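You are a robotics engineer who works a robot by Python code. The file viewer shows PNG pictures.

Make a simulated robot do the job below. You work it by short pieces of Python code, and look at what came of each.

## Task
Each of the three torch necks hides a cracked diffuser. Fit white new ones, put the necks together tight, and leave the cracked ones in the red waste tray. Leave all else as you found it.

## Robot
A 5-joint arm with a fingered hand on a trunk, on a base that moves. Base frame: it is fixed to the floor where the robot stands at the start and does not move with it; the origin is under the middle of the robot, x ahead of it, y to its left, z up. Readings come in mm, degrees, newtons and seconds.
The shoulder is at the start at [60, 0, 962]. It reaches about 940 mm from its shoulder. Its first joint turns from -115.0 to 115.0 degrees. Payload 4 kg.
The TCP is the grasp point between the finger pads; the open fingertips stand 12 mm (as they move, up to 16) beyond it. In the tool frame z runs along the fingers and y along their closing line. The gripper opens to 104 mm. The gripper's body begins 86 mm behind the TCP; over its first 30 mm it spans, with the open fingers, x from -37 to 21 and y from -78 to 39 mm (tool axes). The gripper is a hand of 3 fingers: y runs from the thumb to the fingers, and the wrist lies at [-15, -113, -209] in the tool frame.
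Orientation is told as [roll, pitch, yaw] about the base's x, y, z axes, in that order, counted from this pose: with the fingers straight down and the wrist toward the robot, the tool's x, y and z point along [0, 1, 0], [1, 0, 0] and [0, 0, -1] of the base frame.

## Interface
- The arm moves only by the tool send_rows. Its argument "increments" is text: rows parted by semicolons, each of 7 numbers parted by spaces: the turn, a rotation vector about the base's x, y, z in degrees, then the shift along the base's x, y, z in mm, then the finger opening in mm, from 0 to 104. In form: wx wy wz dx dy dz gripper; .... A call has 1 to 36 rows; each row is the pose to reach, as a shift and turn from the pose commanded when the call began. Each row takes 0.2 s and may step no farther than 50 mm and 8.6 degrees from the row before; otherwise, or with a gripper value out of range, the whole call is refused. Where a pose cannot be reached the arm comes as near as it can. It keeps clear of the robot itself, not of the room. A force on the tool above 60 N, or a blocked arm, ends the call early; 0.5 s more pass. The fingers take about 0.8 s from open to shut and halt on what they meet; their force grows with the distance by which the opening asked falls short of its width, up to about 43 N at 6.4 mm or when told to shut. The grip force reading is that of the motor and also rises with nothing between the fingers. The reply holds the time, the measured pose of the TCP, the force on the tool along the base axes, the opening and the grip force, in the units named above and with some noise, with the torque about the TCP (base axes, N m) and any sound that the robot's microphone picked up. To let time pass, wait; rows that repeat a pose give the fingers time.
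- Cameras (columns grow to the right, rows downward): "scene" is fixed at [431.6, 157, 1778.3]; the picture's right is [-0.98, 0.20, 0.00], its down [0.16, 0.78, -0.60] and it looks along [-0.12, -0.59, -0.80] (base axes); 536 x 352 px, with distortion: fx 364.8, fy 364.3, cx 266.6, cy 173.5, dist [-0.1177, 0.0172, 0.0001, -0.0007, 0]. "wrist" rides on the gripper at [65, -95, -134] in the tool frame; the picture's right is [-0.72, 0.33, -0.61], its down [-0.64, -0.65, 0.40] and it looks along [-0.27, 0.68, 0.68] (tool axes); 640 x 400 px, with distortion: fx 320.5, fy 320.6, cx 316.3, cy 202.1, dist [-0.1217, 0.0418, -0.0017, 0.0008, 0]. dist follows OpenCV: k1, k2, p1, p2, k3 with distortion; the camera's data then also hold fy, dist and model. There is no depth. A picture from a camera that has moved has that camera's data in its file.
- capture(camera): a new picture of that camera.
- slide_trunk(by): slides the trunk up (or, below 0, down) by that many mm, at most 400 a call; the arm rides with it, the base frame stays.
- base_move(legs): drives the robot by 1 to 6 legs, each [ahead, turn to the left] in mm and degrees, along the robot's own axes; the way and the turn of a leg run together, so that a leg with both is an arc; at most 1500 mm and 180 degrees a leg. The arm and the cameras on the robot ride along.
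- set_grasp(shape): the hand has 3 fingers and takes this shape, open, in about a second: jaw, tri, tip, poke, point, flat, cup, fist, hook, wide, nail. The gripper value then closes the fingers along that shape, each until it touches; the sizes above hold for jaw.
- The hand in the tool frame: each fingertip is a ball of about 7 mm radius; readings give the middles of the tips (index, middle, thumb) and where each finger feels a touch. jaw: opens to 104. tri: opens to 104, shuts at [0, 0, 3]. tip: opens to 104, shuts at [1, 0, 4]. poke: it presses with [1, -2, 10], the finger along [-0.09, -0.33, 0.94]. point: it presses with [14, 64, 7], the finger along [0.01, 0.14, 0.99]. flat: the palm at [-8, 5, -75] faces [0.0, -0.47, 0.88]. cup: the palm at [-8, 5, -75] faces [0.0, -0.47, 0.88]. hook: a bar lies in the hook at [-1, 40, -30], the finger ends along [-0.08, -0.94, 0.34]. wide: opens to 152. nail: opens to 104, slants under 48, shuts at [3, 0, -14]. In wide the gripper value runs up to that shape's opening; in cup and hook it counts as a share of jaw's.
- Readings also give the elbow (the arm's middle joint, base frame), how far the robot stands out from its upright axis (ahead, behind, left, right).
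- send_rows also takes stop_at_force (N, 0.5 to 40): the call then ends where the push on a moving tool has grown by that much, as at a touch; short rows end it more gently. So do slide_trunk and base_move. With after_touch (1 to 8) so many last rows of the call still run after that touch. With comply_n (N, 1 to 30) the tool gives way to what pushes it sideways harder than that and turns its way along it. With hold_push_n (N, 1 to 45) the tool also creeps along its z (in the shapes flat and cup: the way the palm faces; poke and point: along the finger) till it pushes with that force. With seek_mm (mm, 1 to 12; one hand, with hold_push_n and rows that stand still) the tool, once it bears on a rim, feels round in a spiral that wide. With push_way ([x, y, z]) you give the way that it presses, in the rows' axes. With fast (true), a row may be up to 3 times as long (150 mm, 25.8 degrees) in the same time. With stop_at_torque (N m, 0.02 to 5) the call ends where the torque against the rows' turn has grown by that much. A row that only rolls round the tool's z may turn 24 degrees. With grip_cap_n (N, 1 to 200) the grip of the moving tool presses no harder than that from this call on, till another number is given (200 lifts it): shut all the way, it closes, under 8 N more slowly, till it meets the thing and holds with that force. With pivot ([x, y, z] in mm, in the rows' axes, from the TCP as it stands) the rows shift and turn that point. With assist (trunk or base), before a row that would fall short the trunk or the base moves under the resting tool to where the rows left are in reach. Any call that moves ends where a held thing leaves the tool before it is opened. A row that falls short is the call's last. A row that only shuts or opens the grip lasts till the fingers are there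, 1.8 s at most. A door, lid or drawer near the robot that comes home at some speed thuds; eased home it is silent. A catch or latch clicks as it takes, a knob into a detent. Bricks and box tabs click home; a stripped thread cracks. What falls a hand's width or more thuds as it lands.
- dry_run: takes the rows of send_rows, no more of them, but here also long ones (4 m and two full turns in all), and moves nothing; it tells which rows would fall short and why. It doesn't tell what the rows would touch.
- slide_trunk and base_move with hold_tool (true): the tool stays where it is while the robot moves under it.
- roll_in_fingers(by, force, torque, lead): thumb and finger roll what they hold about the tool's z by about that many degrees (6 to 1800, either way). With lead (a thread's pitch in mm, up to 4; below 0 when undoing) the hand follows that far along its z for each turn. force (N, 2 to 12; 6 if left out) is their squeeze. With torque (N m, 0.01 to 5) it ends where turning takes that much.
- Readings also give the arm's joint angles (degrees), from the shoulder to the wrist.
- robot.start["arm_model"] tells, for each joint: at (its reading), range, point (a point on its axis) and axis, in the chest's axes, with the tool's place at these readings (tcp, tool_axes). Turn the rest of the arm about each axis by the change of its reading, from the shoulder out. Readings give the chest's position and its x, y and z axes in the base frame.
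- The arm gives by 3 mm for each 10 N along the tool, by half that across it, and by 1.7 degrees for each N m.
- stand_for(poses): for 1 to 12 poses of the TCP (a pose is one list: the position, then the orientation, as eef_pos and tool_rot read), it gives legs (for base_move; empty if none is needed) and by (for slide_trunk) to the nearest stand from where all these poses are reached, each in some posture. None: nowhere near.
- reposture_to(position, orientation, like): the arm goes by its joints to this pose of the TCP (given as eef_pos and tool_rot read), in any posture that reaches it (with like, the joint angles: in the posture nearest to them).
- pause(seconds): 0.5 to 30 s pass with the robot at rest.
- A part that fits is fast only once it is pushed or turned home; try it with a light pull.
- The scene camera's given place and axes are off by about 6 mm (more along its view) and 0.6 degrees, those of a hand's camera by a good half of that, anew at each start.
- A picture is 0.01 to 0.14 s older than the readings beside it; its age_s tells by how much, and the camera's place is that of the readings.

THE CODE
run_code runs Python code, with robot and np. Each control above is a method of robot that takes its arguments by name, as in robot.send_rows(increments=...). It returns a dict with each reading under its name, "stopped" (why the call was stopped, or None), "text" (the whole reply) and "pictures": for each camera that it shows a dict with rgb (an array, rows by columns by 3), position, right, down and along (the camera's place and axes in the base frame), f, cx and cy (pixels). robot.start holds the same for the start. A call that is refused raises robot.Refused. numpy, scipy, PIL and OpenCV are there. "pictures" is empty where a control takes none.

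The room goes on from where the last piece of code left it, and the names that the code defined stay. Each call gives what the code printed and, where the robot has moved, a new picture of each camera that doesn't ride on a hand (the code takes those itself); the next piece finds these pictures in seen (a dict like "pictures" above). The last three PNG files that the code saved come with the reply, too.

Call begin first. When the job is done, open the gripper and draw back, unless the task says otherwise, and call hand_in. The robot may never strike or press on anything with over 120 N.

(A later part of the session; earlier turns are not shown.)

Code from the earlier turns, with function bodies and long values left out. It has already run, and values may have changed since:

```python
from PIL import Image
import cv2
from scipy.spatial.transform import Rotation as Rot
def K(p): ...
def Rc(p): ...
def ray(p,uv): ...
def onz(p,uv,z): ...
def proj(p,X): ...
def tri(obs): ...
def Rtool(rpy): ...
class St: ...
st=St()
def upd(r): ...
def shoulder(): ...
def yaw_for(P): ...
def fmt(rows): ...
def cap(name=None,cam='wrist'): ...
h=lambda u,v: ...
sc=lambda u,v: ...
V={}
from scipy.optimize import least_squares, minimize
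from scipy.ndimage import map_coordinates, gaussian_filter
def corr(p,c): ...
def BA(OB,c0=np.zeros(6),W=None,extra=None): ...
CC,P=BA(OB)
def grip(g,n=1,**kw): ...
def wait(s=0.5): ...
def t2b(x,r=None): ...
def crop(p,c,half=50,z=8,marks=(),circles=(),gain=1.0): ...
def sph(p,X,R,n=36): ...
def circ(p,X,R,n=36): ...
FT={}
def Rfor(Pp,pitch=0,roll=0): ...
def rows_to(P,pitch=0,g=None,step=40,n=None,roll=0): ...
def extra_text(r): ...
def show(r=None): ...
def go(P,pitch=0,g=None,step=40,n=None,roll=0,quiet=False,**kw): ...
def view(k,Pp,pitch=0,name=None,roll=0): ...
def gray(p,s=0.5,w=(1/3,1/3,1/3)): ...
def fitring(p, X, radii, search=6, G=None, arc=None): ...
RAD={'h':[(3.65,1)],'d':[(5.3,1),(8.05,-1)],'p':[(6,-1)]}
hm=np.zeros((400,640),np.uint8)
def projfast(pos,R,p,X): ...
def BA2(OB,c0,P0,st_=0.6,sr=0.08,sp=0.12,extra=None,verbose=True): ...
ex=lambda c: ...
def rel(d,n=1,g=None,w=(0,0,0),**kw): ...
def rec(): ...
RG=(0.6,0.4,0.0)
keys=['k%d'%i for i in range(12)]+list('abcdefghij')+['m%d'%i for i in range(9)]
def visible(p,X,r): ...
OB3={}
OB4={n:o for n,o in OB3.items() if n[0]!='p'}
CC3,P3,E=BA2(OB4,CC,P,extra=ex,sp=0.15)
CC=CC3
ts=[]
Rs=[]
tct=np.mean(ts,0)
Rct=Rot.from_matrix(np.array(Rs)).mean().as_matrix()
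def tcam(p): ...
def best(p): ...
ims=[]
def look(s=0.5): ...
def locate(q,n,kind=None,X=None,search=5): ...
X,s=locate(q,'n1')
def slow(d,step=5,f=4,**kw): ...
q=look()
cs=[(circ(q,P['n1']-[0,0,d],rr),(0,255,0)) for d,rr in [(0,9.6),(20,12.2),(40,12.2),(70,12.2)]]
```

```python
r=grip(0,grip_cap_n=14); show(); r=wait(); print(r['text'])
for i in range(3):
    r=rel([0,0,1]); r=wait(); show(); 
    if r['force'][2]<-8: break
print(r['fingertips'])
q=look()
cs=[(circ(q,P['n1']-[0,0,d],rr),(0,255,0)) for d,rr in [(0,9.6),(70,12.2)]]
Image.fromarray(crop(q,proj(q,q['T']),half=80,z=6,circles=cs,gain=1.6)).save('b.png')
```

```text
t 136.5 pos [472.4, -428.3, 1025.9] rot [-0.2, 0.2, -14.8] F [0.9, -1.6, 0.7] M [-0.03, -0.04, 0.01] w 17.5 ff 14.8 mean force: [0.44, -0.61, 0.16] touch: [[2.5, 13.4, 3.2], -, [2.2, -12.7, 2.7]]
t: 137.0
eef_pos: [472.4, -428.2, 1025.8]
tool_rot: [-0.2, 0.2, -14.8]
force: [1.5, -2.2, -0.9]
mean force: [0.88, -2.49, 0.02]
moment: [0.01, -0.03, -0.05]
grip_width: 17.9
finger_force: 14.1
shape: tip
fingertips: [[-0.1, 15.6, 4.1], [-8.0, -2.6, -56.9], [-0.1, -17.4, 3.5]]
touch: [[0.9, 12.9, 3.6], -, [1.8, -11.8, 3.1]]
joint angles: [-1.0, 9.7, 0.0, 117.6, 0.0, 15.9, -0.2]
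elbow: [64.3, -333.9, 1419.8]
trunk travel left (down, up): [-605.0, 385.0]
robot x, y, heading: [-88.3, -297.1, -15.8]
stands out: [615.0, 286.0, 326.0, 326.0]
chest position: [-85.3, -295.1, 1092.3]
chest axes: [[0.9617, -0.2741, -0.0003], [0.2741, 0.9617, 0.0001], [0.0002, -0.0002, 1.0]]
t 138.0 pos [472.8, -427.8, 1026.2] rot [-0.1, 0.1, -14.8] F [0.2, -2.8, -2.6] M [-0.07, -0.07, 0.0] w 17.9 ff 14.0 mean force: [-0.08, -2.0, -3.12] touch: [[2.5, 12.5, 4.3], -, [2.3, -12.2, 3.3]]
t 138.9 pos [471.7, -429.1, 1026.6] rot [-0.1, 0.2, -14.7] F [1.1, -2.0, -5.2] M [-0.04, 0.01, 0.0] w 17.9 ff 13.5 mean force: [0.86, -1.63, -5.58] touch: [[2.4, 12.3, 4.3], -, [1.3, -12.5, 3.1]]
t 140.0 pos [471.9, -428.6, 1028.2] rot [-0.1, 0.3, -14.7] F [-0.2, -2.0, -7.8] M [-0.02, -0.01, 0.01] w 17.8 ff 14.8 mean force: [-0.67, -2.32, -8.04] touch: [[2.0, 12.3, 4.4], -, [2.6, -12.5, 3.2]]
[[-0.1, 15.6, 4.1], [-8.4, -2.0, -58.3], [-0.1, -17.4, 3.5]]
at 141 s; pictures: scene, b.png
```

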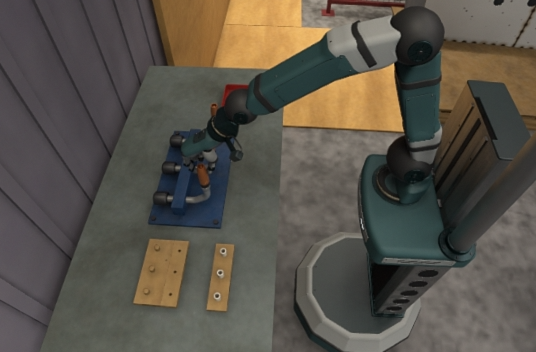

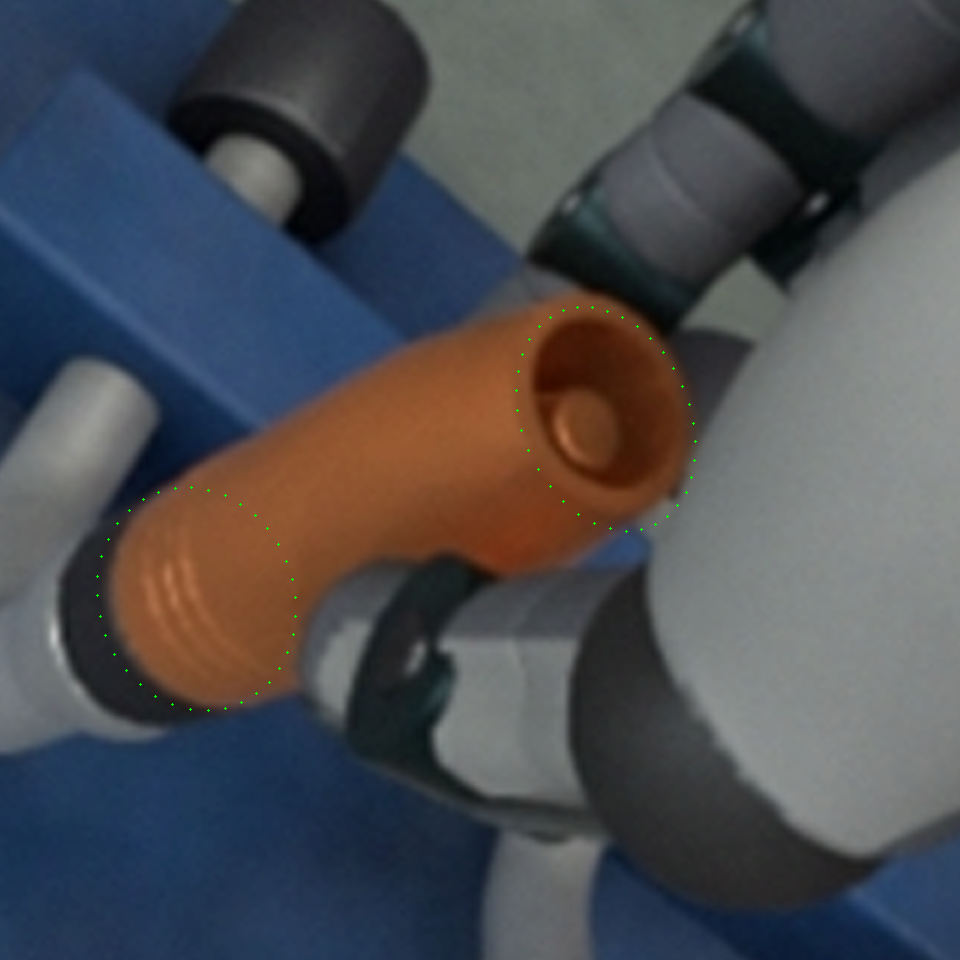

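```python
def meanF(r=None):
    r=r or st.r; return np.array(r.get('mean force',r['force']),float)
def toolF(r=None):
    r=r or st.r; return Rtool(r['tool_rot']).T@meanF(r)
def relt(d,**kw):
    R=Rtool([0,0,st.r['tool_rot'][2]]); return rel(R@np.array(d,float),**kw)
def nozfit(q,X):
    G=gray(q,0.5,RG); uv,s=fitring(q,X,RAD['n'],search=6,G=G); Y=onz(q,uv,X[2]); return q['R'].T@(Y-q['T']),s
rel([0,0,-3]); grip(36); q=look(); print('open',nozfit(q,P['n1']),st.r['fingertips'],toolF())
relt([1.5,0,0]); q=look(); print('open',nozfit(q,P['n1']),toolF())
grip(0); wait(); q=look(1.0); print('shut',nozfit(q,P['n1']),toolF(),st.r['fingertips'],st.r['touch'],st.r['grip_width'])
cs=[(circ(q,P['n1']-[0,0,d],rr),(0,255,0)) for d,rr in [(0,9.6),(70,12.2)]]
Image.fromarray(crop(q,proj(q,q['T']),half=80,z=6,circles=cs,gain=1.6)).save('b.png')
```

```text
open (array([  2.57,  -0.21, -20.45]), np.float64(3.333623413836475)) [[-0.2, 24.7, 4.6], [-8.0, -3.9, -46.2], [0.0, -25.3, 3.1]] [ 0.11 -0.39  0.39]
open (array([  0.63,  -0.17, -21.59]), np.float64(2.526393923628585)) [ 0.62  0.34 -0.13]
shut (array([ -0.  ,  -0.61, -21.13]), np.float64(3.0478627546470967)) [ 0.16  1.62 -0.27] [[-0.1, 17.2, 3.7], [-7.8, -2.4, -58.2], [-0.2, -19.0, 2.9]] [[-0.9, 12.2, 3.8], None, [0.0, -13.0, 3.4]] 18.7
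at 147 s; pictures: scene, b.png
```

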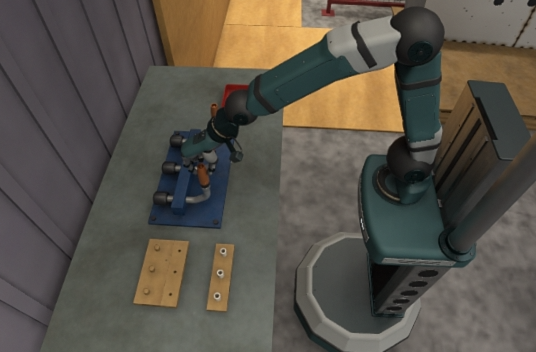

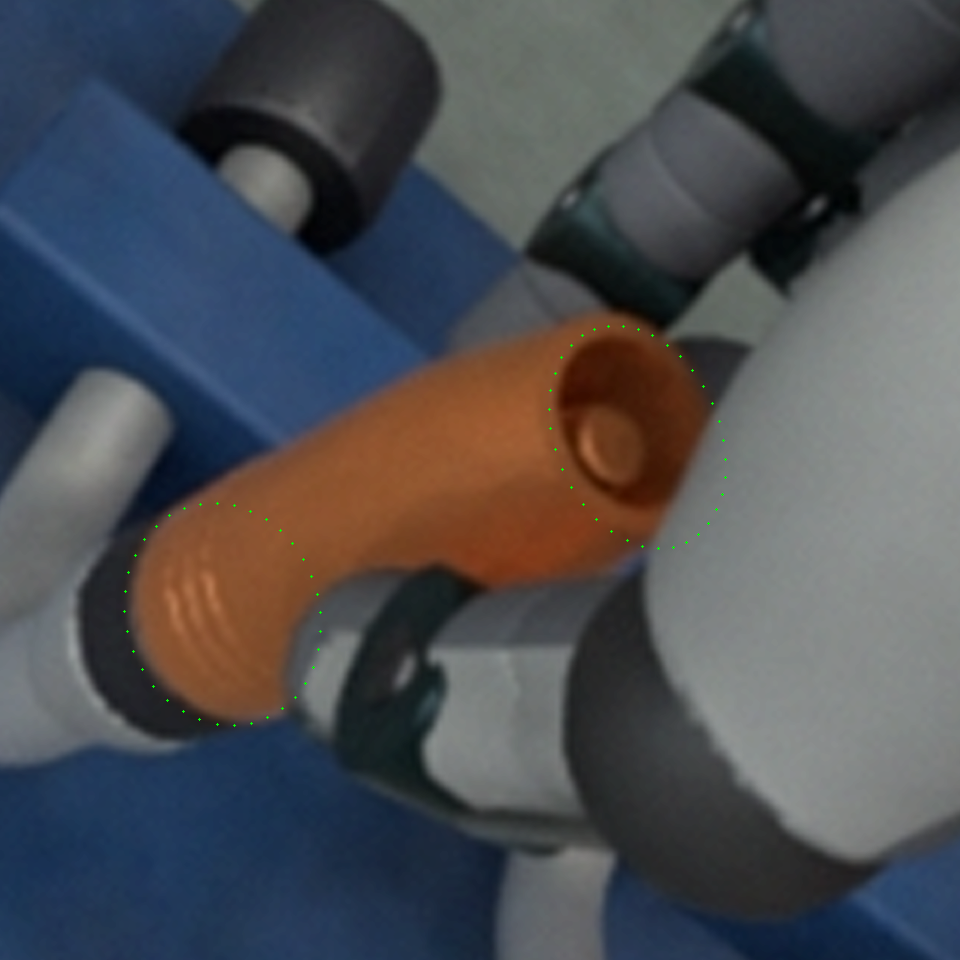

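```python
grip(0,grip_cap_n=28); wait(); show(); z0=st.r['eef_pos'][2]
up=0
for i in range(8):
    r=rel([0,0,1]); up+=1; r=wait(); print(up,r['eef_pos'],toolF(),r['grip_width'],r['finger_force'],r['touch'],extra_text(r)[2:])
    if meanF()[2]<-17: break
q=look(); print(nozfit(q,P['n1']))
cs=[(circ(q,P['n1']-[0,0,d],rr),(0,255,0)) for d,rr in [(0,9.6),(70,12.2)]]
Image.fromarray(crop(q,proj(q,q['T']),half=80,z=6,circles=cs,gain=1.6)).save('b.png')
```

```text
t 148.1 pos [472.9, -426.6, 1026.3] rot [0.0, 0.2, -14.6] F [1.4, 1.4, 0.4] M [0.01, -0.05, -0.03] w 17.6 ff 19.9 mean force: [2.12, 0.74, 0.47] touch: [[-1.2, 12.6, 3.3], -, [-1.3, -12.8, 1.9]]
1 [473.3, -427.0, 1026.6] [ 1.81  0.99 -0.27] 17.8 12.7 [[-0.8, 10.8, 4.8], None, [-1.1, -13.1, 3.6]] []
2 [472.9, -424.8, 1027.2] [4.04 1.58 1.89] 15.3 28.3 [[-0.2, 10.4, 3.6], None, [-1.7, -12.1, 2.7]] []
3 [474.7, -424.2, 1026.5] [8.63 2.3  2.76] 14.3 26.8 [[0.3, 10.1, 4.1], None, [-1.4, -11.3, 2.2]] []
4 [474.6, -424.2, 1026.7] [7.86 2.56 4.4 ] 14.3 27.8 [[-0.2, 9.5, 4.4], None, [-1.3, -11.4, 1.5]] []
5 [472.4, -423.7, 1028.2] [5.99 2.91 5.67] 14.4 28.1 [[0.5, 9.8, 4.7], None, [0.5, -10.6, 2.3]] []
6 [472.3, -423.8, 1028.3] [7.62 2.68 6.35] 14.2 28.5 [[-0.1, 10.5, 3.6], None, [0.7, -9.6, 1.8]] []
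7 [472.3, -423.8, 1028.5] [7.62 3.36 7.93] 14.2 27.9 [[-0.5, 9.9, 3.9], None, [0.6, -9.7, 1.6]] []
8 [474.3, -425.1, 1028.1] [6.56 3.38 9.53] 14.0 27.9 [[0.0, 10.1, 4.3], None, [1.4, -9.8, 2.4]] []
(array([ -5.44,  -1.51, -20.43]), np.float64(1.5907132001405326))
at 157 s; pictures: scene, b.png
```

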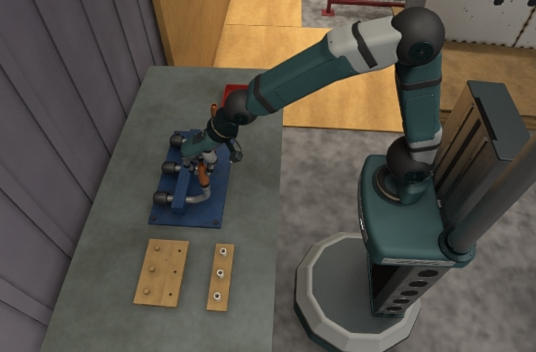

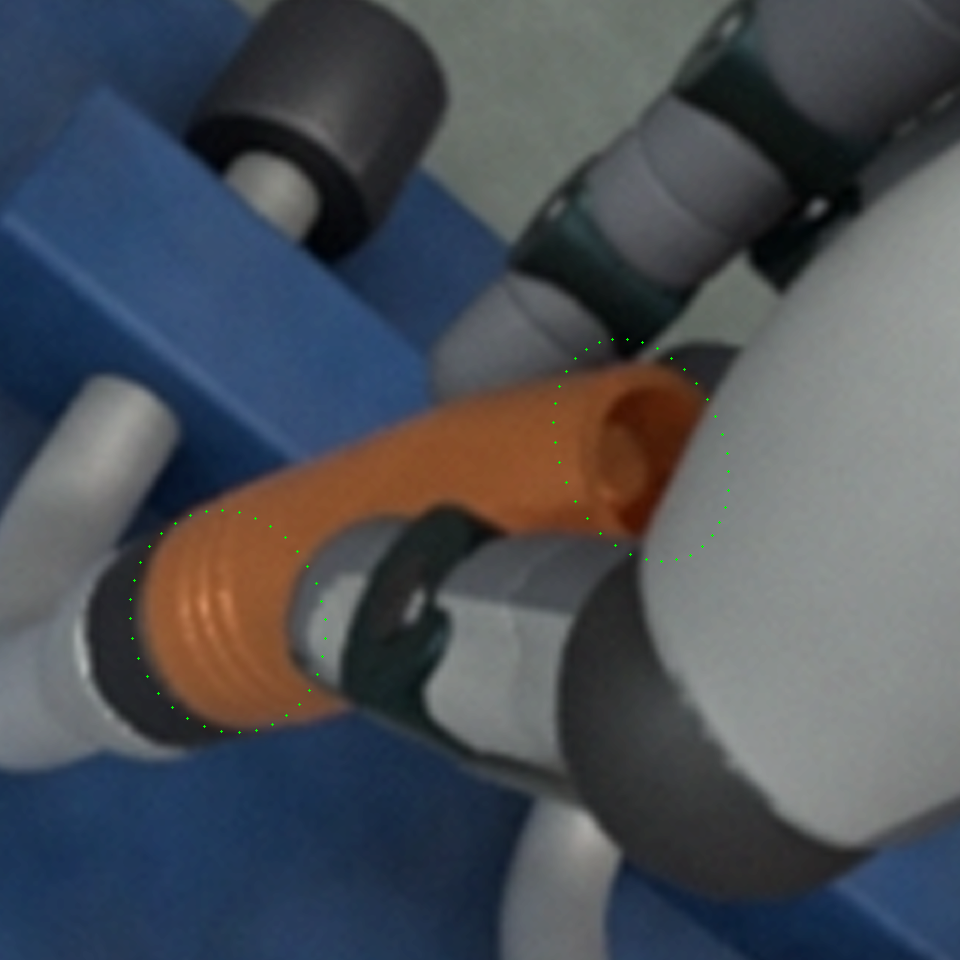

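```python
grip(40,grip_cap_n=12); q=look(); show(); print(q['T'],nozfit(q,P['n1']))
rel([0,0,45],n=3); q=look(); show(); print(q['T'],nozfit(q,P['n1']),locate(q,'n1'))
cs=[(circ(q,P['n1']-[0,0,d],rr),(0,255,0)) for d,rr in [(0,9.6),(70,12.2)]]
Image.fromarray(crop(q,proj(q,P['n1']),half=80,z=6,circles=cs,gain=1.6)).save('b.png')
```

```text
t 159.5 pos [473.0, -424.1, 1028.1] rot [0.2, 0.2, -14.6] F [-0.7, 0.4, 0.7] M [0.02, -0.01, 0.03] w 42.4 ff 0.1 mean force: [-0.27, 0.55, 0.07]
[ 471.85 -423.28 1027.72] (array([ -4.45,  -1.1 , -20.68]), np.float64(1.362550478364978))
t 161.1 pos [472.2, -426.0, 1078.8] rot [0.0, 0.3, -14.6] F [-0.3, -0.6, 0.5] M [0.0, 0.02, 0.01] w 42.4 ff 0.1 mean force: [-0.01, -0.01, -0.82]
[ 473.18 -425.95 1079.29] (array([-3.93, -0.46, 30.89]), np.float64(4.367795767093456)) (array([ 471.61, -429.59, 1048.4 ]), np.float64(4.367795767093456))
at 161 s; pictures: scene, b.png
```

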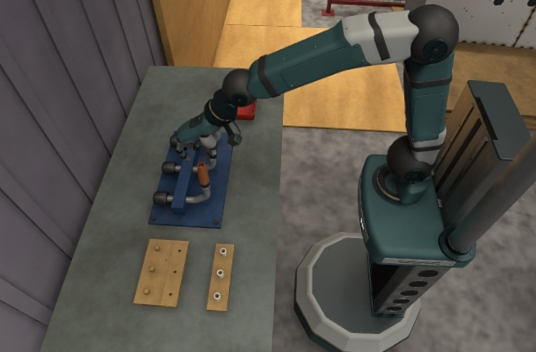

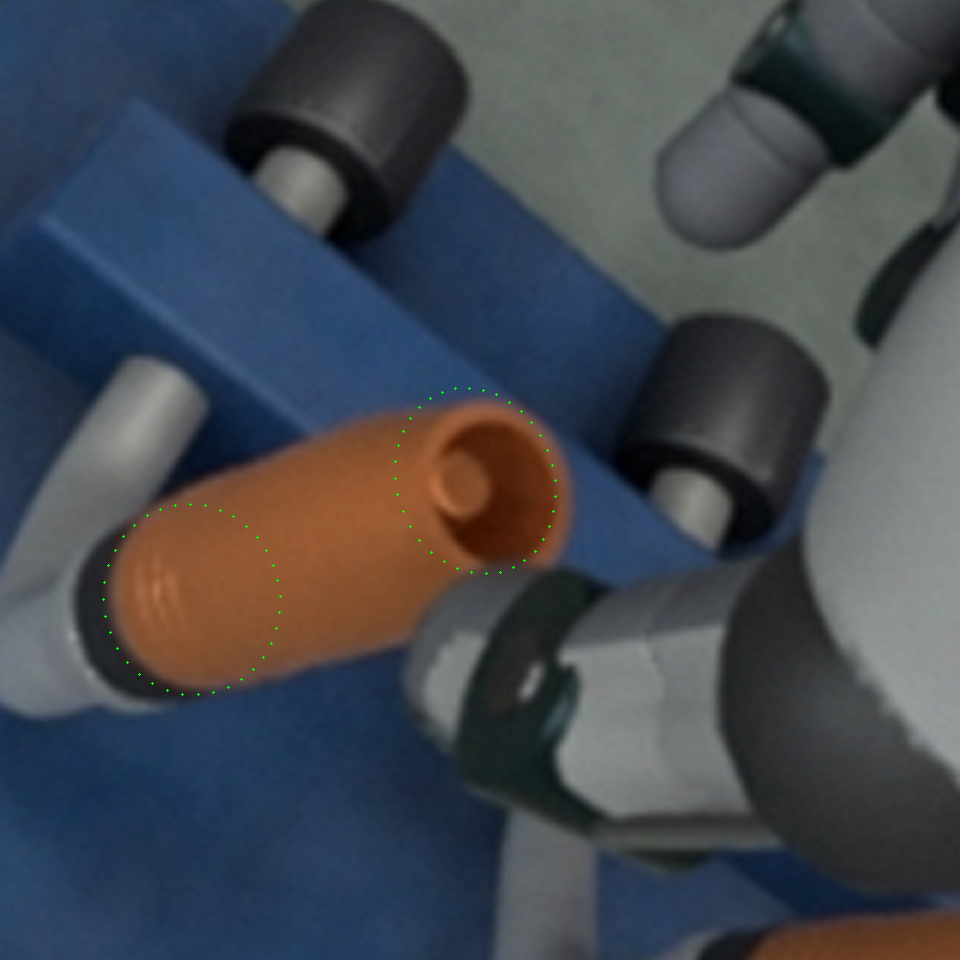

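```python
rel([0,0,30],n=2)
r=upd(robot.set_grasp(shape='tri')); st.g=104; print(r['fingertips'],r['grip_width'])
for g in (45,24,20):
    grip(g); r=wait(); print(g,r['grip_width'],r['fingertips'])
q=look()
Image.fromarray(crop(q,proj(q,q['T']),half=80,z=6,gain=1.6)).save('b.png')
grip(45)
```

```text
[[7.8, 57.3, 3.0], [-8.7, 54.1, 5.0], [0.1, -58.2, 2.1]] 94.6
45 44.7 [[8.6, 29.5, 3.7], [-9.2, 29.0, 3.2], [0.3, -30.3, 3.3]]
24 22.9 [[8.9, 19.2, 4.1], [-8.9, 19.3, 4.3], [0.2, -20.0, 3.6]]
20 19.5 [[8.8, 16.2, 3.2], [-9.3, 16.7, 3.9], [0.3, -16.9, 2.6]]
at 169 s; pictures: scene, b.png
```

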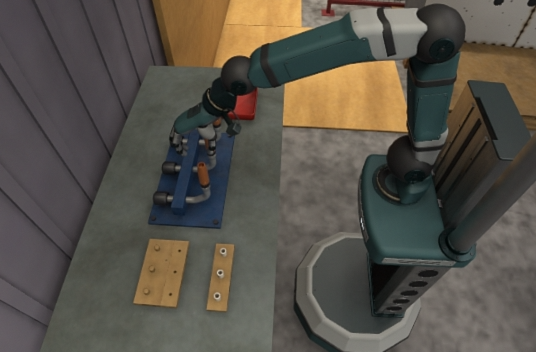

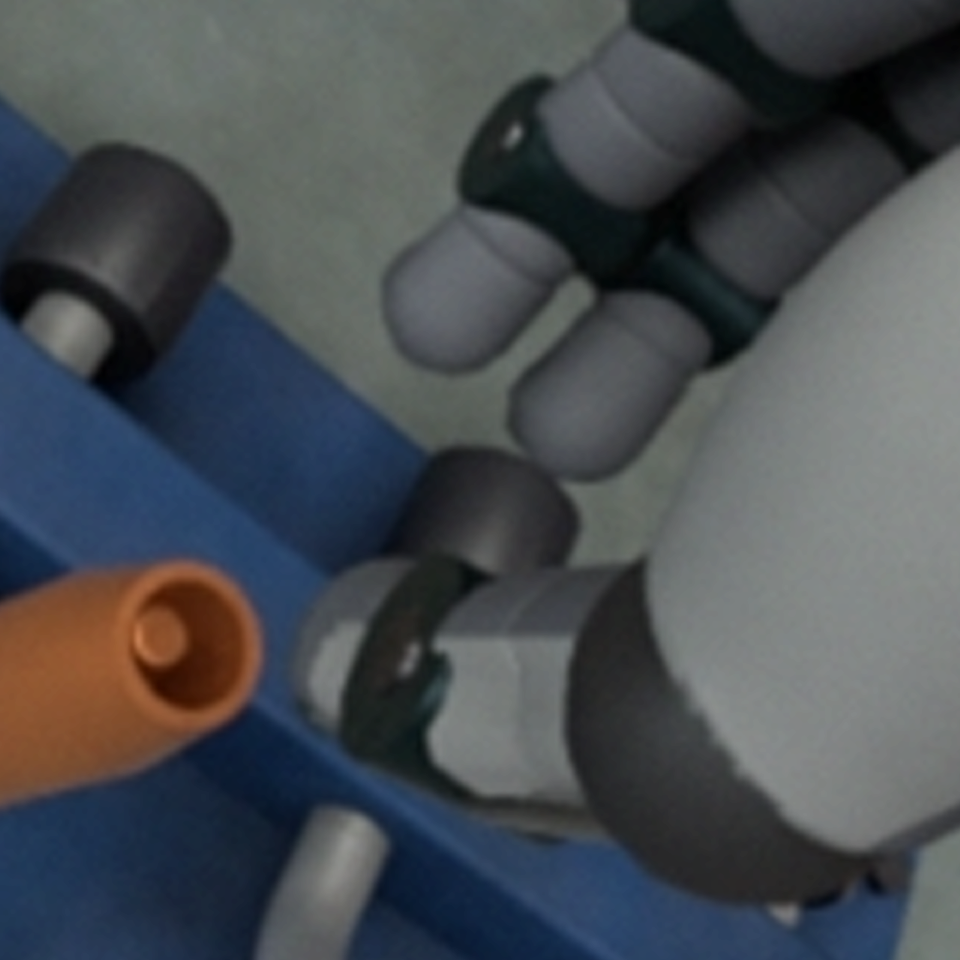

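```python
def tofused(Pt,q,**kw):
    d=np.array(Pt,float)-q['T']; Rb=Rfor(Pt); w=Rot.from_matrix(Rb@q['R'].T).as_rotvec(degrees=True)
    if np.linalg.norm(w)<0.25: w=w*0
    n=kw.pop('n',int(max(1,np.ceil(np.linalg.norm(d)/kw.pop('step',30)))))
    return rel(d,n=n,w=w,**kw)
def toolxy(Pt,x=0,y=0): return np.array(Pt,float)+Rfor(Pt)@np.array([x,y,0.])
Pt=toolxy(P['n1'],0,-0.5)
q=look(); tofused(Pt+[0,0,20],q); q=look(); print(q['T']-Pt,nozfit(q,P['n1']))
tofused(Pt+[0,0,-24],q,step=5,stop_at_force=4); q=look(); show(); print(q['T']-Pt,nozfit(q,P['n1']))
grip(0,grip_cap_n=25); wait(); q=look(); show(); print(toolF(),st.r['fingertips'],nozfit(q,P['n1']))
cs=[(circ(q,P['n1']-[0,0,d],rr),(0,255,0)) for d,rr in [(0,9.6),(70,12.2)]]
Image.fromarray(crop(q,proj(q,q['T']),half=80,z=6,circles=cs,gain=1.6)).save('b.png')
```

```text
[-0.25 -0.56 19.66] (array([-1.61,  0.32, 19.67]), np.float64(5.027790066340648))
t 174.0 pos [471.2, -427.0, 1023.5] rot [0.0, -0.1, -14.8] F [0.4, 0.2, -0.2] M [-0.01, 0.01, -0.03] w 45.0 ff 0.1 mean force: [-0.03, 0.13, 0.05]
[ -1.1    0.23 -24.76] (array([ -1.98,   0.7 , -24.76]), np.float64(1.9519458180002796))
t 176.9 pos [471.8, -427.2, 1023.4] rot [0.1, -0.2, -14.8] F [1.7, 1.6, 0.1] M [-0.02, -0.02, -0.09] w 15.3 ff 25.0 mean force: [2.21, 1.75, -0.62] touch: [[6.1, 10.2, 3.7], [-6.3, 10.8, 4.4], [0.3, -10.4, 2.1]]
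[2.26 1.69 0.63] [[9.5, 14.0, 3.9], [-8.3, 14.9, 4.0], [1.9, -15.8, 2.1]] (array([ -1.98,   0.47, -24.45]), np.float64(2.25624600275508))
at 177 s; pictures: scene, b.png
```

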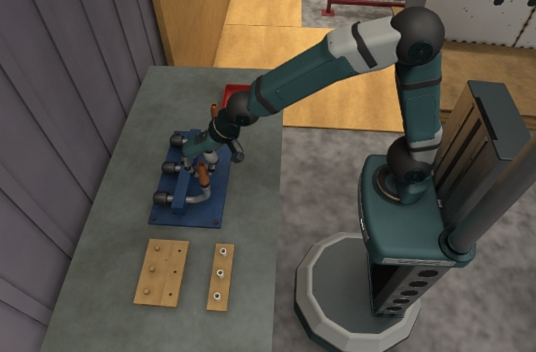

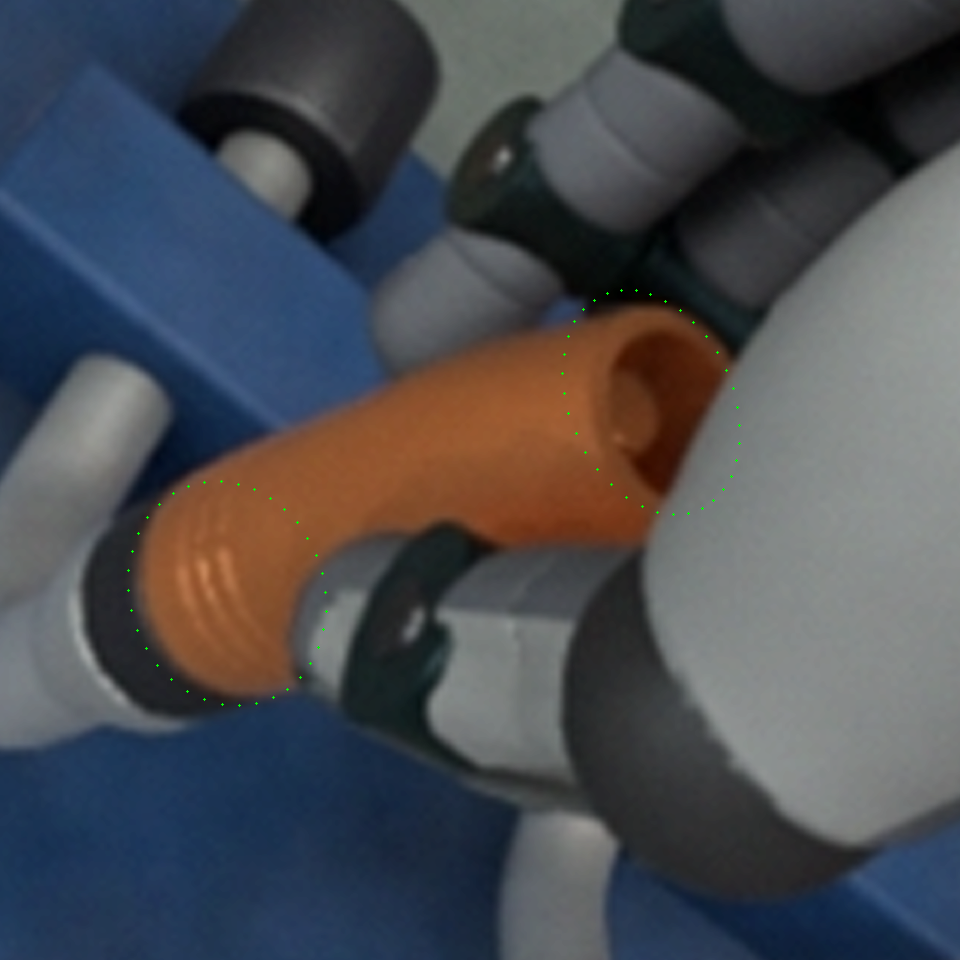

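```python
r=rel([0,0,10],n=10,stop_at_force=18); show(); print(r['stopped'])
q=look(); show(); print(toolF(),st.r['fingertips'],q['T']-Pt)
cs=[(circ(q,P['n1']-[0,0,d],rr),(0,255,0)) for d,rr in [(0,9.6),(70,12.2)]]
Image.fromarray(crop(q,proj(q,q['T']),half=80,z=6,circles=cs,gain=1.6)).save('b.png')
```

```text
t 179.4 pos [471.9, -427.3, 1028.5] rot [0.0, -0.1, -14.7] F [-1.6, 2.4, -8.8] M [0.03, 0.02, -0.03] w 13.7 ff 25.2 touch: [[7.0, 8.4, 3.7], [-7.4, 10.7, 4.2], [-2.3, -10.2, 2.1]]
None
t 179.9 pos [471.8, -427.7, 1032.6] rot [0.0, -0.2, -14.7] F [-0.3, 1.9, -4.9] M [0.0, 0.0, -0.01] w 13.7 ff 25.4 mean force: [0.0, 1.67, -5.4] touch: [[6.9, 9.4, 4.0], [-6.9, 11.1, 4.1], [-2.0, -11.7, 2.6]]
[ 1.62 -0.44  5.4 ] [[9.1, 12.7, 4.2], [-8.3, 14.9, 4.0], [0.2, -15.5, 2.4]] [ -0.78   0.44 -15.63]
at 180 s; pictures: scene, b.png
```

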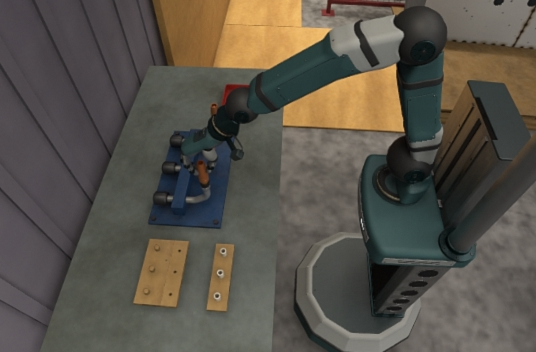

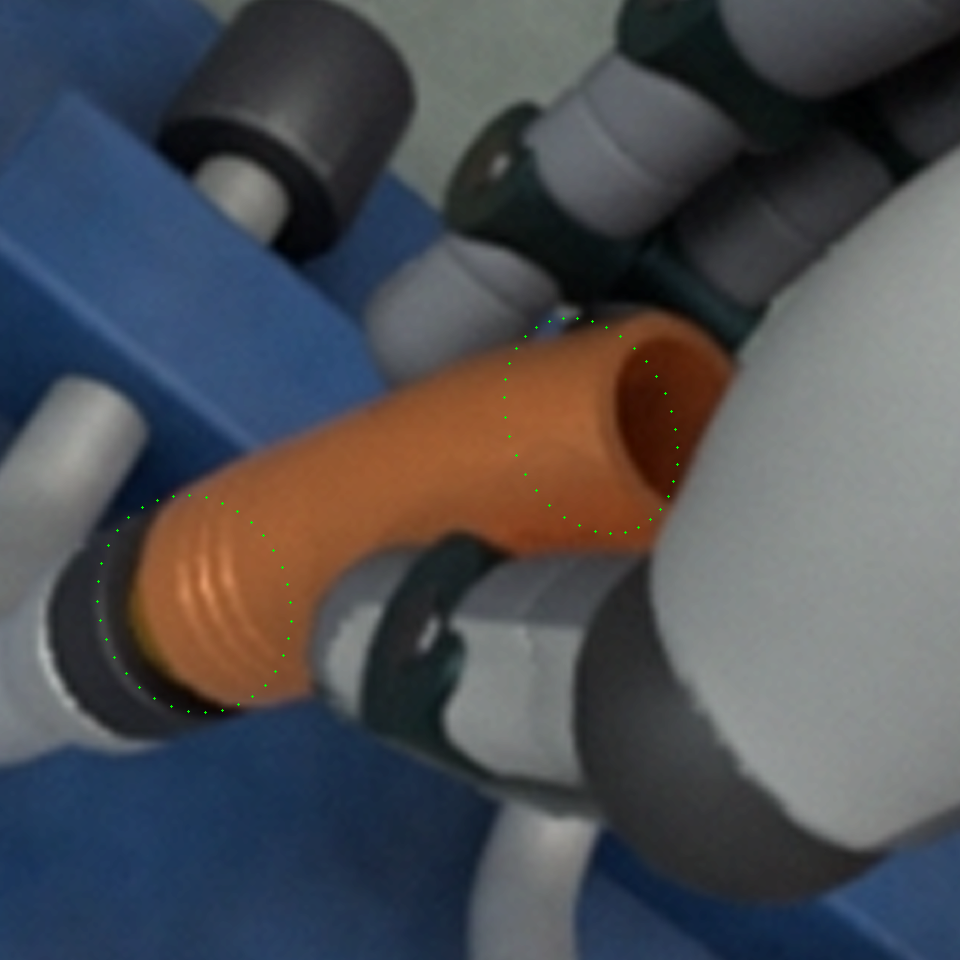

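```python
r=rel([0,0,14],n=10,stop_at_force=15); show(); q=look(); show(); print(toolF(),st.r['fingertips'],q['T']-Pt)
a=crop(q,proj(q,q['T']),half=80,z=5,gain=1.6)
if abs(meanF()[2])<3:
    r=rel([0,0,65],n=13,stop_at_force=6); show(); q=look(); show(); print(toolF(),st.r['fingertips'],q['T']-Pt)
b=crop(q,proj(q,q['T'])+[-30,10],half=80,z=5,gain=1.6)
Image.fromarray(np.hstack([a,b])).save('b.png')
Image.fromarray(q['rgb']).resize((1280,800),Image.LANCZOS).save('c.png')
```

```text
t 182.4 pos [470.9, -428.2, 1047.8] rot [-0.1, -0.2, -14.9] F [0.9, 0.9, -1.3] M [0.03, -0.03, -0.01] w 15.1 ff 17.3 touch: [[6.9, 10.0, 4.3], [-8.1, 10.5, 4.1], [-2.4, -11.8, 2.8]] heard: pop
t 182.9 pos [470.9, -428.2, 1047.9] rot [-0.1, -0.2, -14.9] F [0.6, 0.6, -1.3] M [0.01, 0.0, -0.02] w 15.1 ff 17.3 mean force: [0.54, 0.05, -1.22] touch: [[6.8, 9.3, 3.5], [-8.1, 10.7, 4.2], [-0.4, -11.2, 3.3]]
[0.19 0.5  1.22] [[9.1, 12.7, 4.2], [-10.2, 15.4, 4.2], [0.5, -16.5, 3.6]] [-0.17 -0.71 -0.79]
t 185.9 pos [470.7, -427.8, 1112.8] rot [0.0, -0.1, -14.7] F [-0.4, 0.2, -1.2] M [0.0, 0.02, -0.01] w 14.4 ff 25.5 touch: [[5.6, 8.2, 4.1], [-9.2, 11.2, 4.1], [-2.0, -10.9, 1.3]]
t 186.4 pos [470.8, -427.8, 1112.7] rot [0.0, -0.1, -14.7] F [-0.3, 0.2, -0.6] M [0.03, 0.02, -0.01] w 14.4 ff 24.6 mean force: [-0.01, 0.08, -1.48] touch: [[5.8, 8.5, 3.7], [-10.0, 11.2, 3.6], [-1.9, -10.7, 2.8]]
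[ 0.07 -0.03  1.48] [[9.1, 11.5, 4.1], [-10.2, 15.4, 4.2], [0.3, -16.7, 2.6]] [-0.47  0.09 64.08]
at 186 s; pictures: scene, b.png, c.png
```

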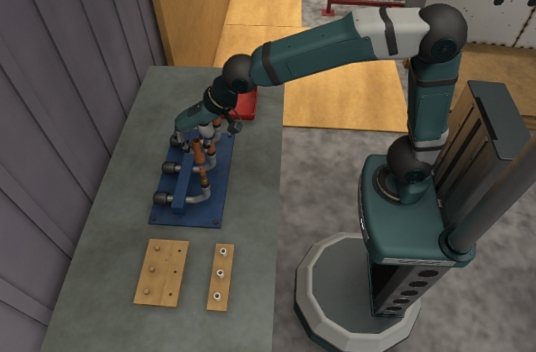

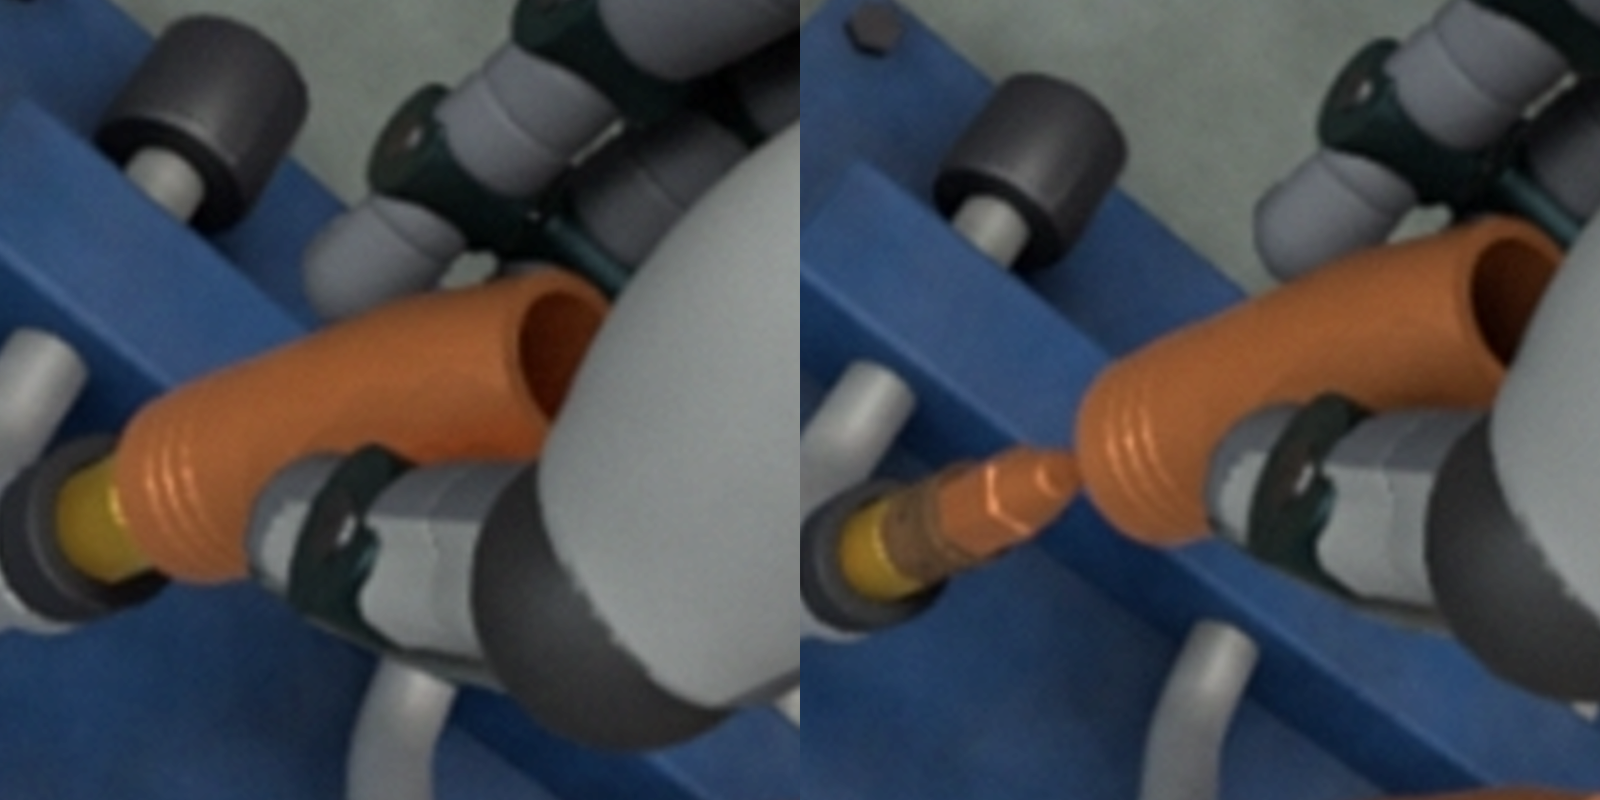

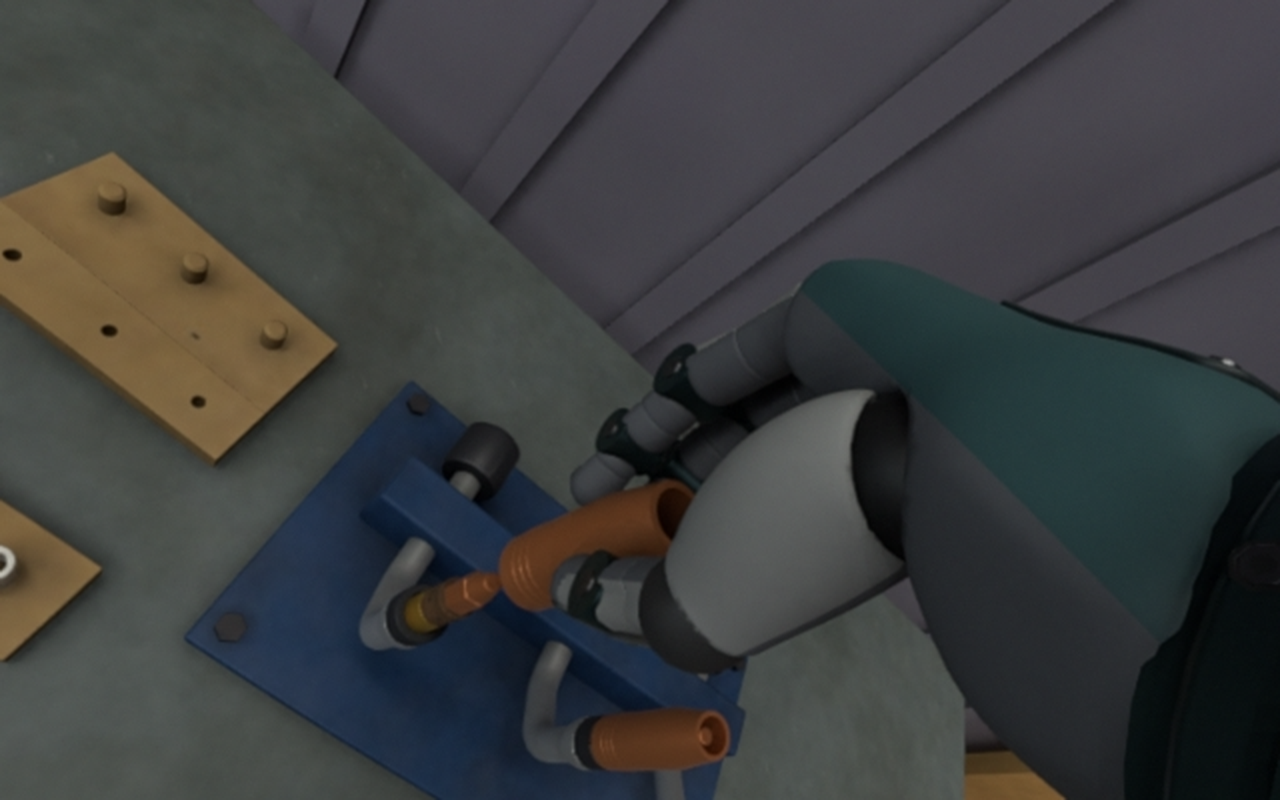

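```python
grip(0,grip_cap_n=14); q=look(); show(); print(st.r['fingertips'])
NOZ=[(0,9.6),(21,12.2),(70,12.2)]   # depth below top, radius
def orange(p,s=0.6):
    a=gaussian_filter(p['rgb'].astype(float),(s,s,0)); return (a[...,0]-a[...,2])/(a.sum(2)+30)*200
def solid_pts(prof,pose,href,n=40):
    # tool frame; pose=(x,y,z of the axis point at depth href, tilt about x, tilt about y); axis along +z tool (down)
    R=Rot.from_rotvec(np.radians([pose[3],pose[4],0])).as_matrix()
    t=np.linspace(0,2*np.pi,n,endpoint=False)
    pts=np.concatenate([np.c_[r*np.cos(t),r*np.sin(t),np.full(n,d-href)] for d,r in prof])
    return pts@R.T+pose[:3]
def axis_pt(pose,href,d):
    R=Rot.from_rotvec(np.radians([pose[3],pose[4],0])).as_matrix(); return pose[:3]+R@np.array([0,0,d-href])
CAMT=tcam(q)
def pj(X): return projfast(tct,Rct,CAMT,X)
def hull_samples(uv,step=1.5):
    H=cv2.convexHull(uv.astype(np.float32))[:,0].astype(float); H=np.vstack([H,H[:1]])
    seg=np.diff(H,axis=0); L=np.linalg.norm(seg,axis=1); s=np.r_[0,np.cumsum(L)]
    ss=np.linspace(0,s[-1],160,endpoint=False); i=np.clip(np.searchsorted(s,ss,side='right')-1,0,len(L)-1)
    pts=H[i]+seg[i]*((ss-s[i])/L[i])[:,None]; nr=np.c_[seg[i,1],-seg[i,0]]/L[i,None]
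    if np.mean(np.sum(nr*(pts-pts.mean(0)),1))<0: nr=-nr
    return pts,nr
def samp(G,pts): return map_coordinates(G,pts[:,::-1].T,order=1,mode='nearest')
def fit_solid(p,G,prof,href,pose0,sd,rings=(),G2=None,starts=6,seed=0):
    pose0=np.array(pose0,float); sd=np.array(sd,float)
    def score(pose,dr=1.0):
        pts,nr=hull_samples(pj(solid_pts(prof,pose,href)))
        e=samp(G,pts-nr*dr)-samp(G,pts+nr*dr); v=np.sum(np.sqrt(np.maximum(e,0)+1)-1)
        for d,r,sg in rings:
            a=pj(solid_pts([(d,r+0.5*dr)],pose,href)); b=pj(solid_pts([(d,r-0.5*dr)],pose,href))
            e=sg*(samp(G2,a)-samp(G2,b)); v+=np.sum(np.sqrt(np.maximum(e,0)+1)-1)
        return -v+2*np.sum(((pose-pose0)/sd)**2)
    rng=np.random.default_rng(seed); out=[]
    for i in range(starts):
        x=pose0+(rng.normal(size=5)*sd*0.6 if i else 0)
        for dr in (2.5,1.0):
            s=minimize(score,x,args=(dr,),method='Nelder-Mead',options=dict(xatol=0.02,fatol=0.02,maxfev=500,initial_simplex=x+np.vstack([np.zeros(5),np.diag(sd*0.5)]))); x=s.x
        out.append((s.fun,x))
    out.sort(key=lambda a:a[0]); return out[0][1],out[0][0]
def ycenter(r=None):
    r=r or st.r; t=[a for a in r['touch']]; f=np.array(r['fingertips'])
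    return f
def noz_in_hand(q,z0=-24.5,draw=True):
    f=np.array(q['r']['fingertips'])
    # cylinder centre from the three tips
    s=least_squares(lambda c:np.linalg.norm(f[:,:2]-c[:2],axis=1)-c[2]-np.array([0,0,0.7]),[0,0,16]); c=s.x
    pose,sc_=fit_solid(q,orange(q),NOZ,28,[c[0],c[1],z0+28,0,0],[1.5,0.7,2.5,3,3],rings=[(0,7.3,1)],G2=gray(q,0.5,RG),starts=3)
    print('tips centre',c,'pose',pose,'score',round(sc_),'top',axis_pt(pose,28,0),'bottom',axis_pt(pose,28,70))
    im=crop(q,pj([0,0,10])[0],half=70,z=6,gain=1.6,circles=[(hull_samples(pj(solid_pts(NOZ,pose,28)))[0],(0,255,0)),(pj(solid_pts([(0,7.3)],pose,28)),(0,255,255))])
    return pose,im
import time; t0=time.time()
pose,im=noz_in_hand(q); Image.fromarray(im).save('b.png'); print(time.time()-t0)
```

```text
t 187.6 pos [470.8, -427.8, 1112.6] rot [0.0, -0.1, -14.7] F [-0.4, 0.1, -0.7] M [0.01, 0.02, 0.0] w 15.2 ff 14.2 mean force: [0.16, -0.02, -1.26] touch: [[6.2, 7.7, 4.5], [-7.9, 10.2, 4.0], [-2.2, -12.2, 3.2]]
[[8.3, 11.9, 3.7], [-8.9, 15.7, 4.3], [-1.8, -17.2, 3.2]]
tips centre [-3.34  0.04 16.61] pose [-3.2  -0.34  3.49 -0.59  1.7 ] score -594 top [ -4.03  -0.63 -24.5 ] bottom [-1.95  0.1  45.47]
2.075598955154419
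at 188 s; pictures: scene, b.png
```

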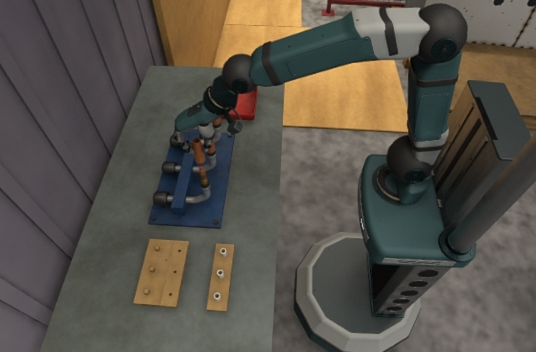

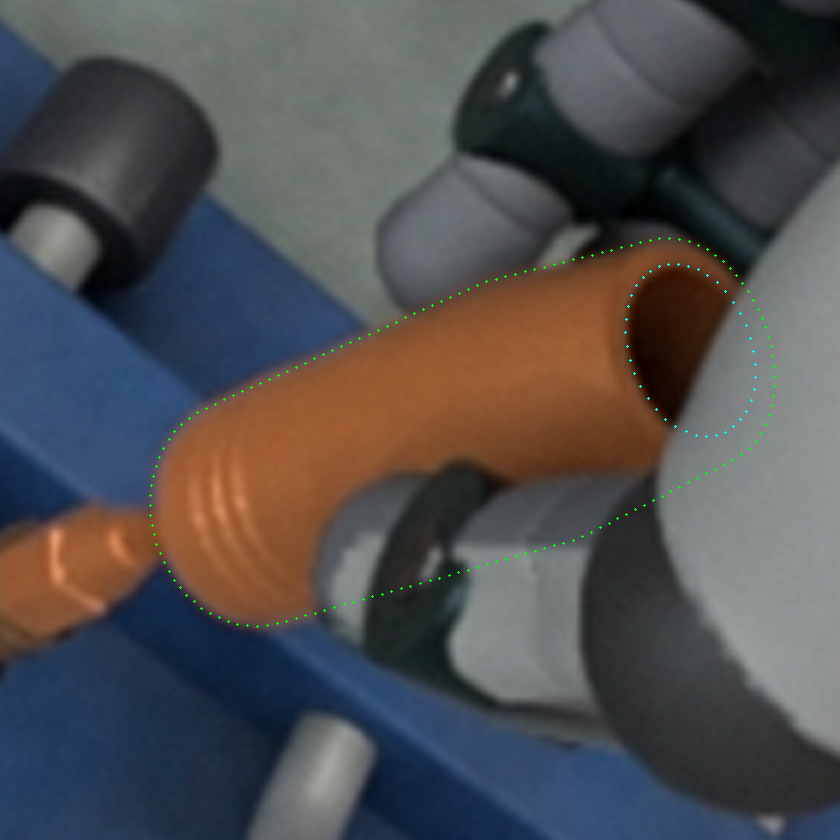

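```python
ZB=865.2
def over(Xt,b,dz):
    # TCP target so that tool-frame point b is dz above Xt
    R=Rfor(Xt); return np.array(Xt,float)+[0,0,dz]-R@np.array(b,float)
bot=axis_pt(pose,28,70)
Xp=np.array([P['p3'][0],P['p3'][1],ZB])
T1=over(Xp,bot,30)
go([T1[0],T1[1],1112],step=30); go(T1,step=25)
q=look(); show(); pose,im=noz_in_hand(q); bot=axis_pt(pose,28,70)
for n in ('h2','h3','p3'):
    if visible(q,P[n],6): X,s=locate(q,n,search=3); print(n,X-P[n],s)
print('bottom vs peg',q['T']+q['R']@bot-Xp)
Image.fromarray(crop(q,proj(q,Xp),half=90,z=5,gain=1.6,circles=[(circ(q,P['p3'],6),(0,255,0)),(circ(q,P['h3'],3.65),(0,255,0))])).save('b.png')
```

```text
t 190.0 pos [657.2, -197.9, 1112.7] rot [-0.3, 0.0, 8.6] F [0.0, -0.2, -0.4] M [0.03, -0.02, -0.01] w 15.0 ff 13.7 touch: [[5.4, 7.9, 4.0], [-7.9, 10.0, 4.5], [-1.7, -12.1, 3.2]]
t 191.8 pos [658.0, -197.2, 937.9] rot [0.1, -0.2, 8.1] F [-0.3, 0.2, -0.1] M [0.03, 0.03, 0.01] w 14.9 ff 14.2 touch: [[5.3, 7.7, 3.9], [-8.2, 9.9, 4.8], [-2.0, -12.4, 3.3]]
t 192.3 pos [657.9, -197.4, 937.8] rot [0.1, -0.2, 8.1] F [0.2, 0.0, -1.0] M [-0.04, 0.03, -0.02] w 14.9 ff 13.5 mean force: [-0.19, -0.09, -0.79] touch: [[5.4, 8.5, 3.9], [-7.6, 10.1, 3.8], [-2.1, -11.1, 3.0]]
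tips centre [-3.38 -0.14 16.77] pose [-3.26 -0.17  3.47 -1.02  0.91] score -445 top [ -3.7   -0.66 -24.52] bottom [-2.59  0.58 45.46]
h3 [-0.72 -0.52  0.  ] 4.740019146506117
p3 [-0.49 -0.24  0.  ] 0.8005102463975104
bottom vs peg [-0.02 -0.76 28.38]
at 192 s; pictures: scene, b.png
```

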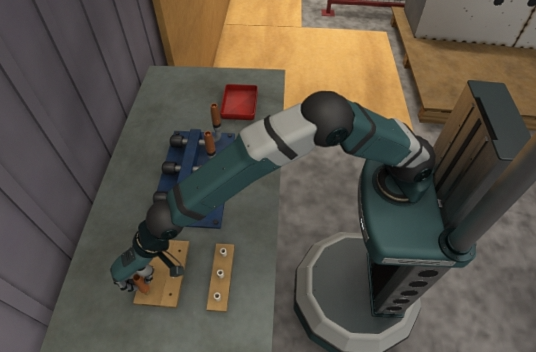

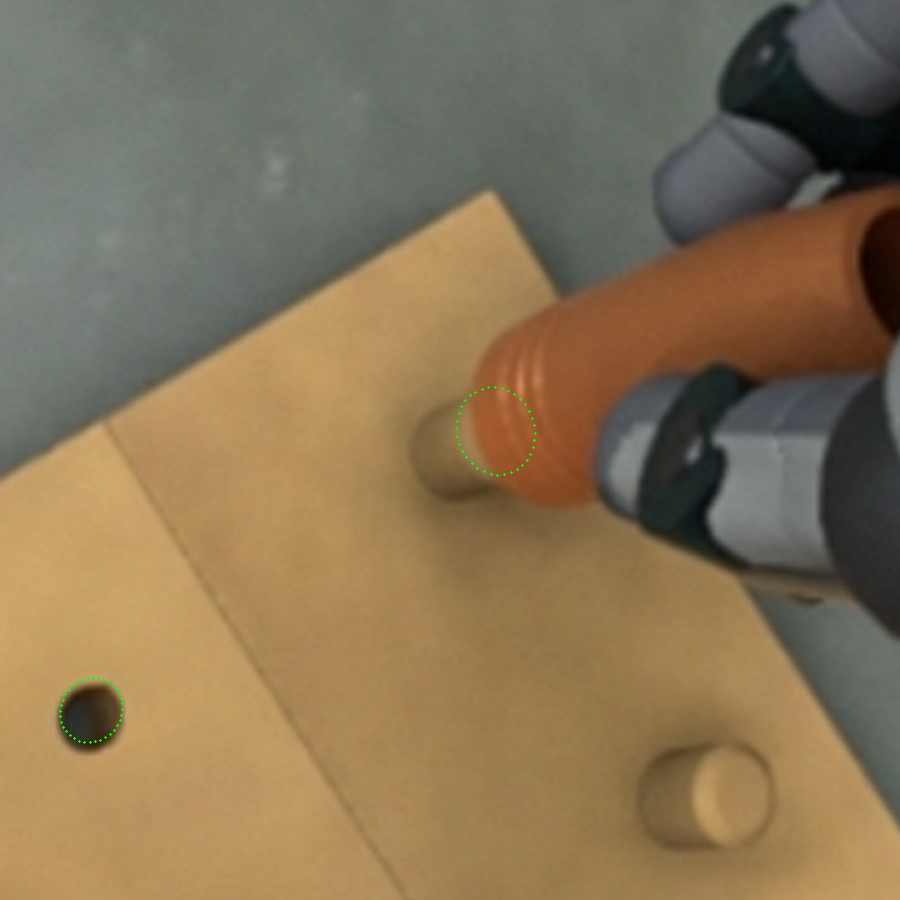

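```python
r=slow([-0.5,0.3,-22],step=4,f=3); show()
if not r['stopped']:
    r=slow([0,0,-10],step=1,f=2.5); show()
q=look(); show(); print('bottom',q['T']+q['R']@bot-Xp)
Image.fromarray(crop(q,proj(q,Xp),half=90,z=5,gain=1.6)).save('b.png')
```

```text
t 194.0 pos [658.7, -194.7, 918.7] rot [0.2, -0.2, 8.2] F [-0.9, -0.6, -1.3] M [0.04, -0.03, 0.01] w 14.9 ff 14.5 touch: [[5.8, 8.2, 3.9], [-8.1, 10.3, 3.5], [-1.7, -12.1, 3.6]]
t 196.3 pos [656.5, -194.4, 909.4] rot [0.2, -0.2, 8.2] F [0.3, -0.6, -0.3] M [0.02, -0.07, 0.0] w 16.1 ff 14.0 touch: [[6.4, 8.0, 3.1], [-7.8, 10.7, 3.9], [-2.0, -12.1, 2.6]]
t 196.8 pos [656.5, -194.5, 909.4] rot [0.2, -0.2, 8.2] F [0.0, -0.3, -0.7] M [-0.05, -0.01, 0.0] w 16.1 ff 13.5 mean force: [0.84, -0.44, -0.72] touch: [[5.8, 8.1, 3.4], [-8.0, 11.4, 3.7], [-2.4, -12.0, 2.5]]
bottom [-0.01  1.62 -1.96]
at 197 s; pictures: scene, b.png
```

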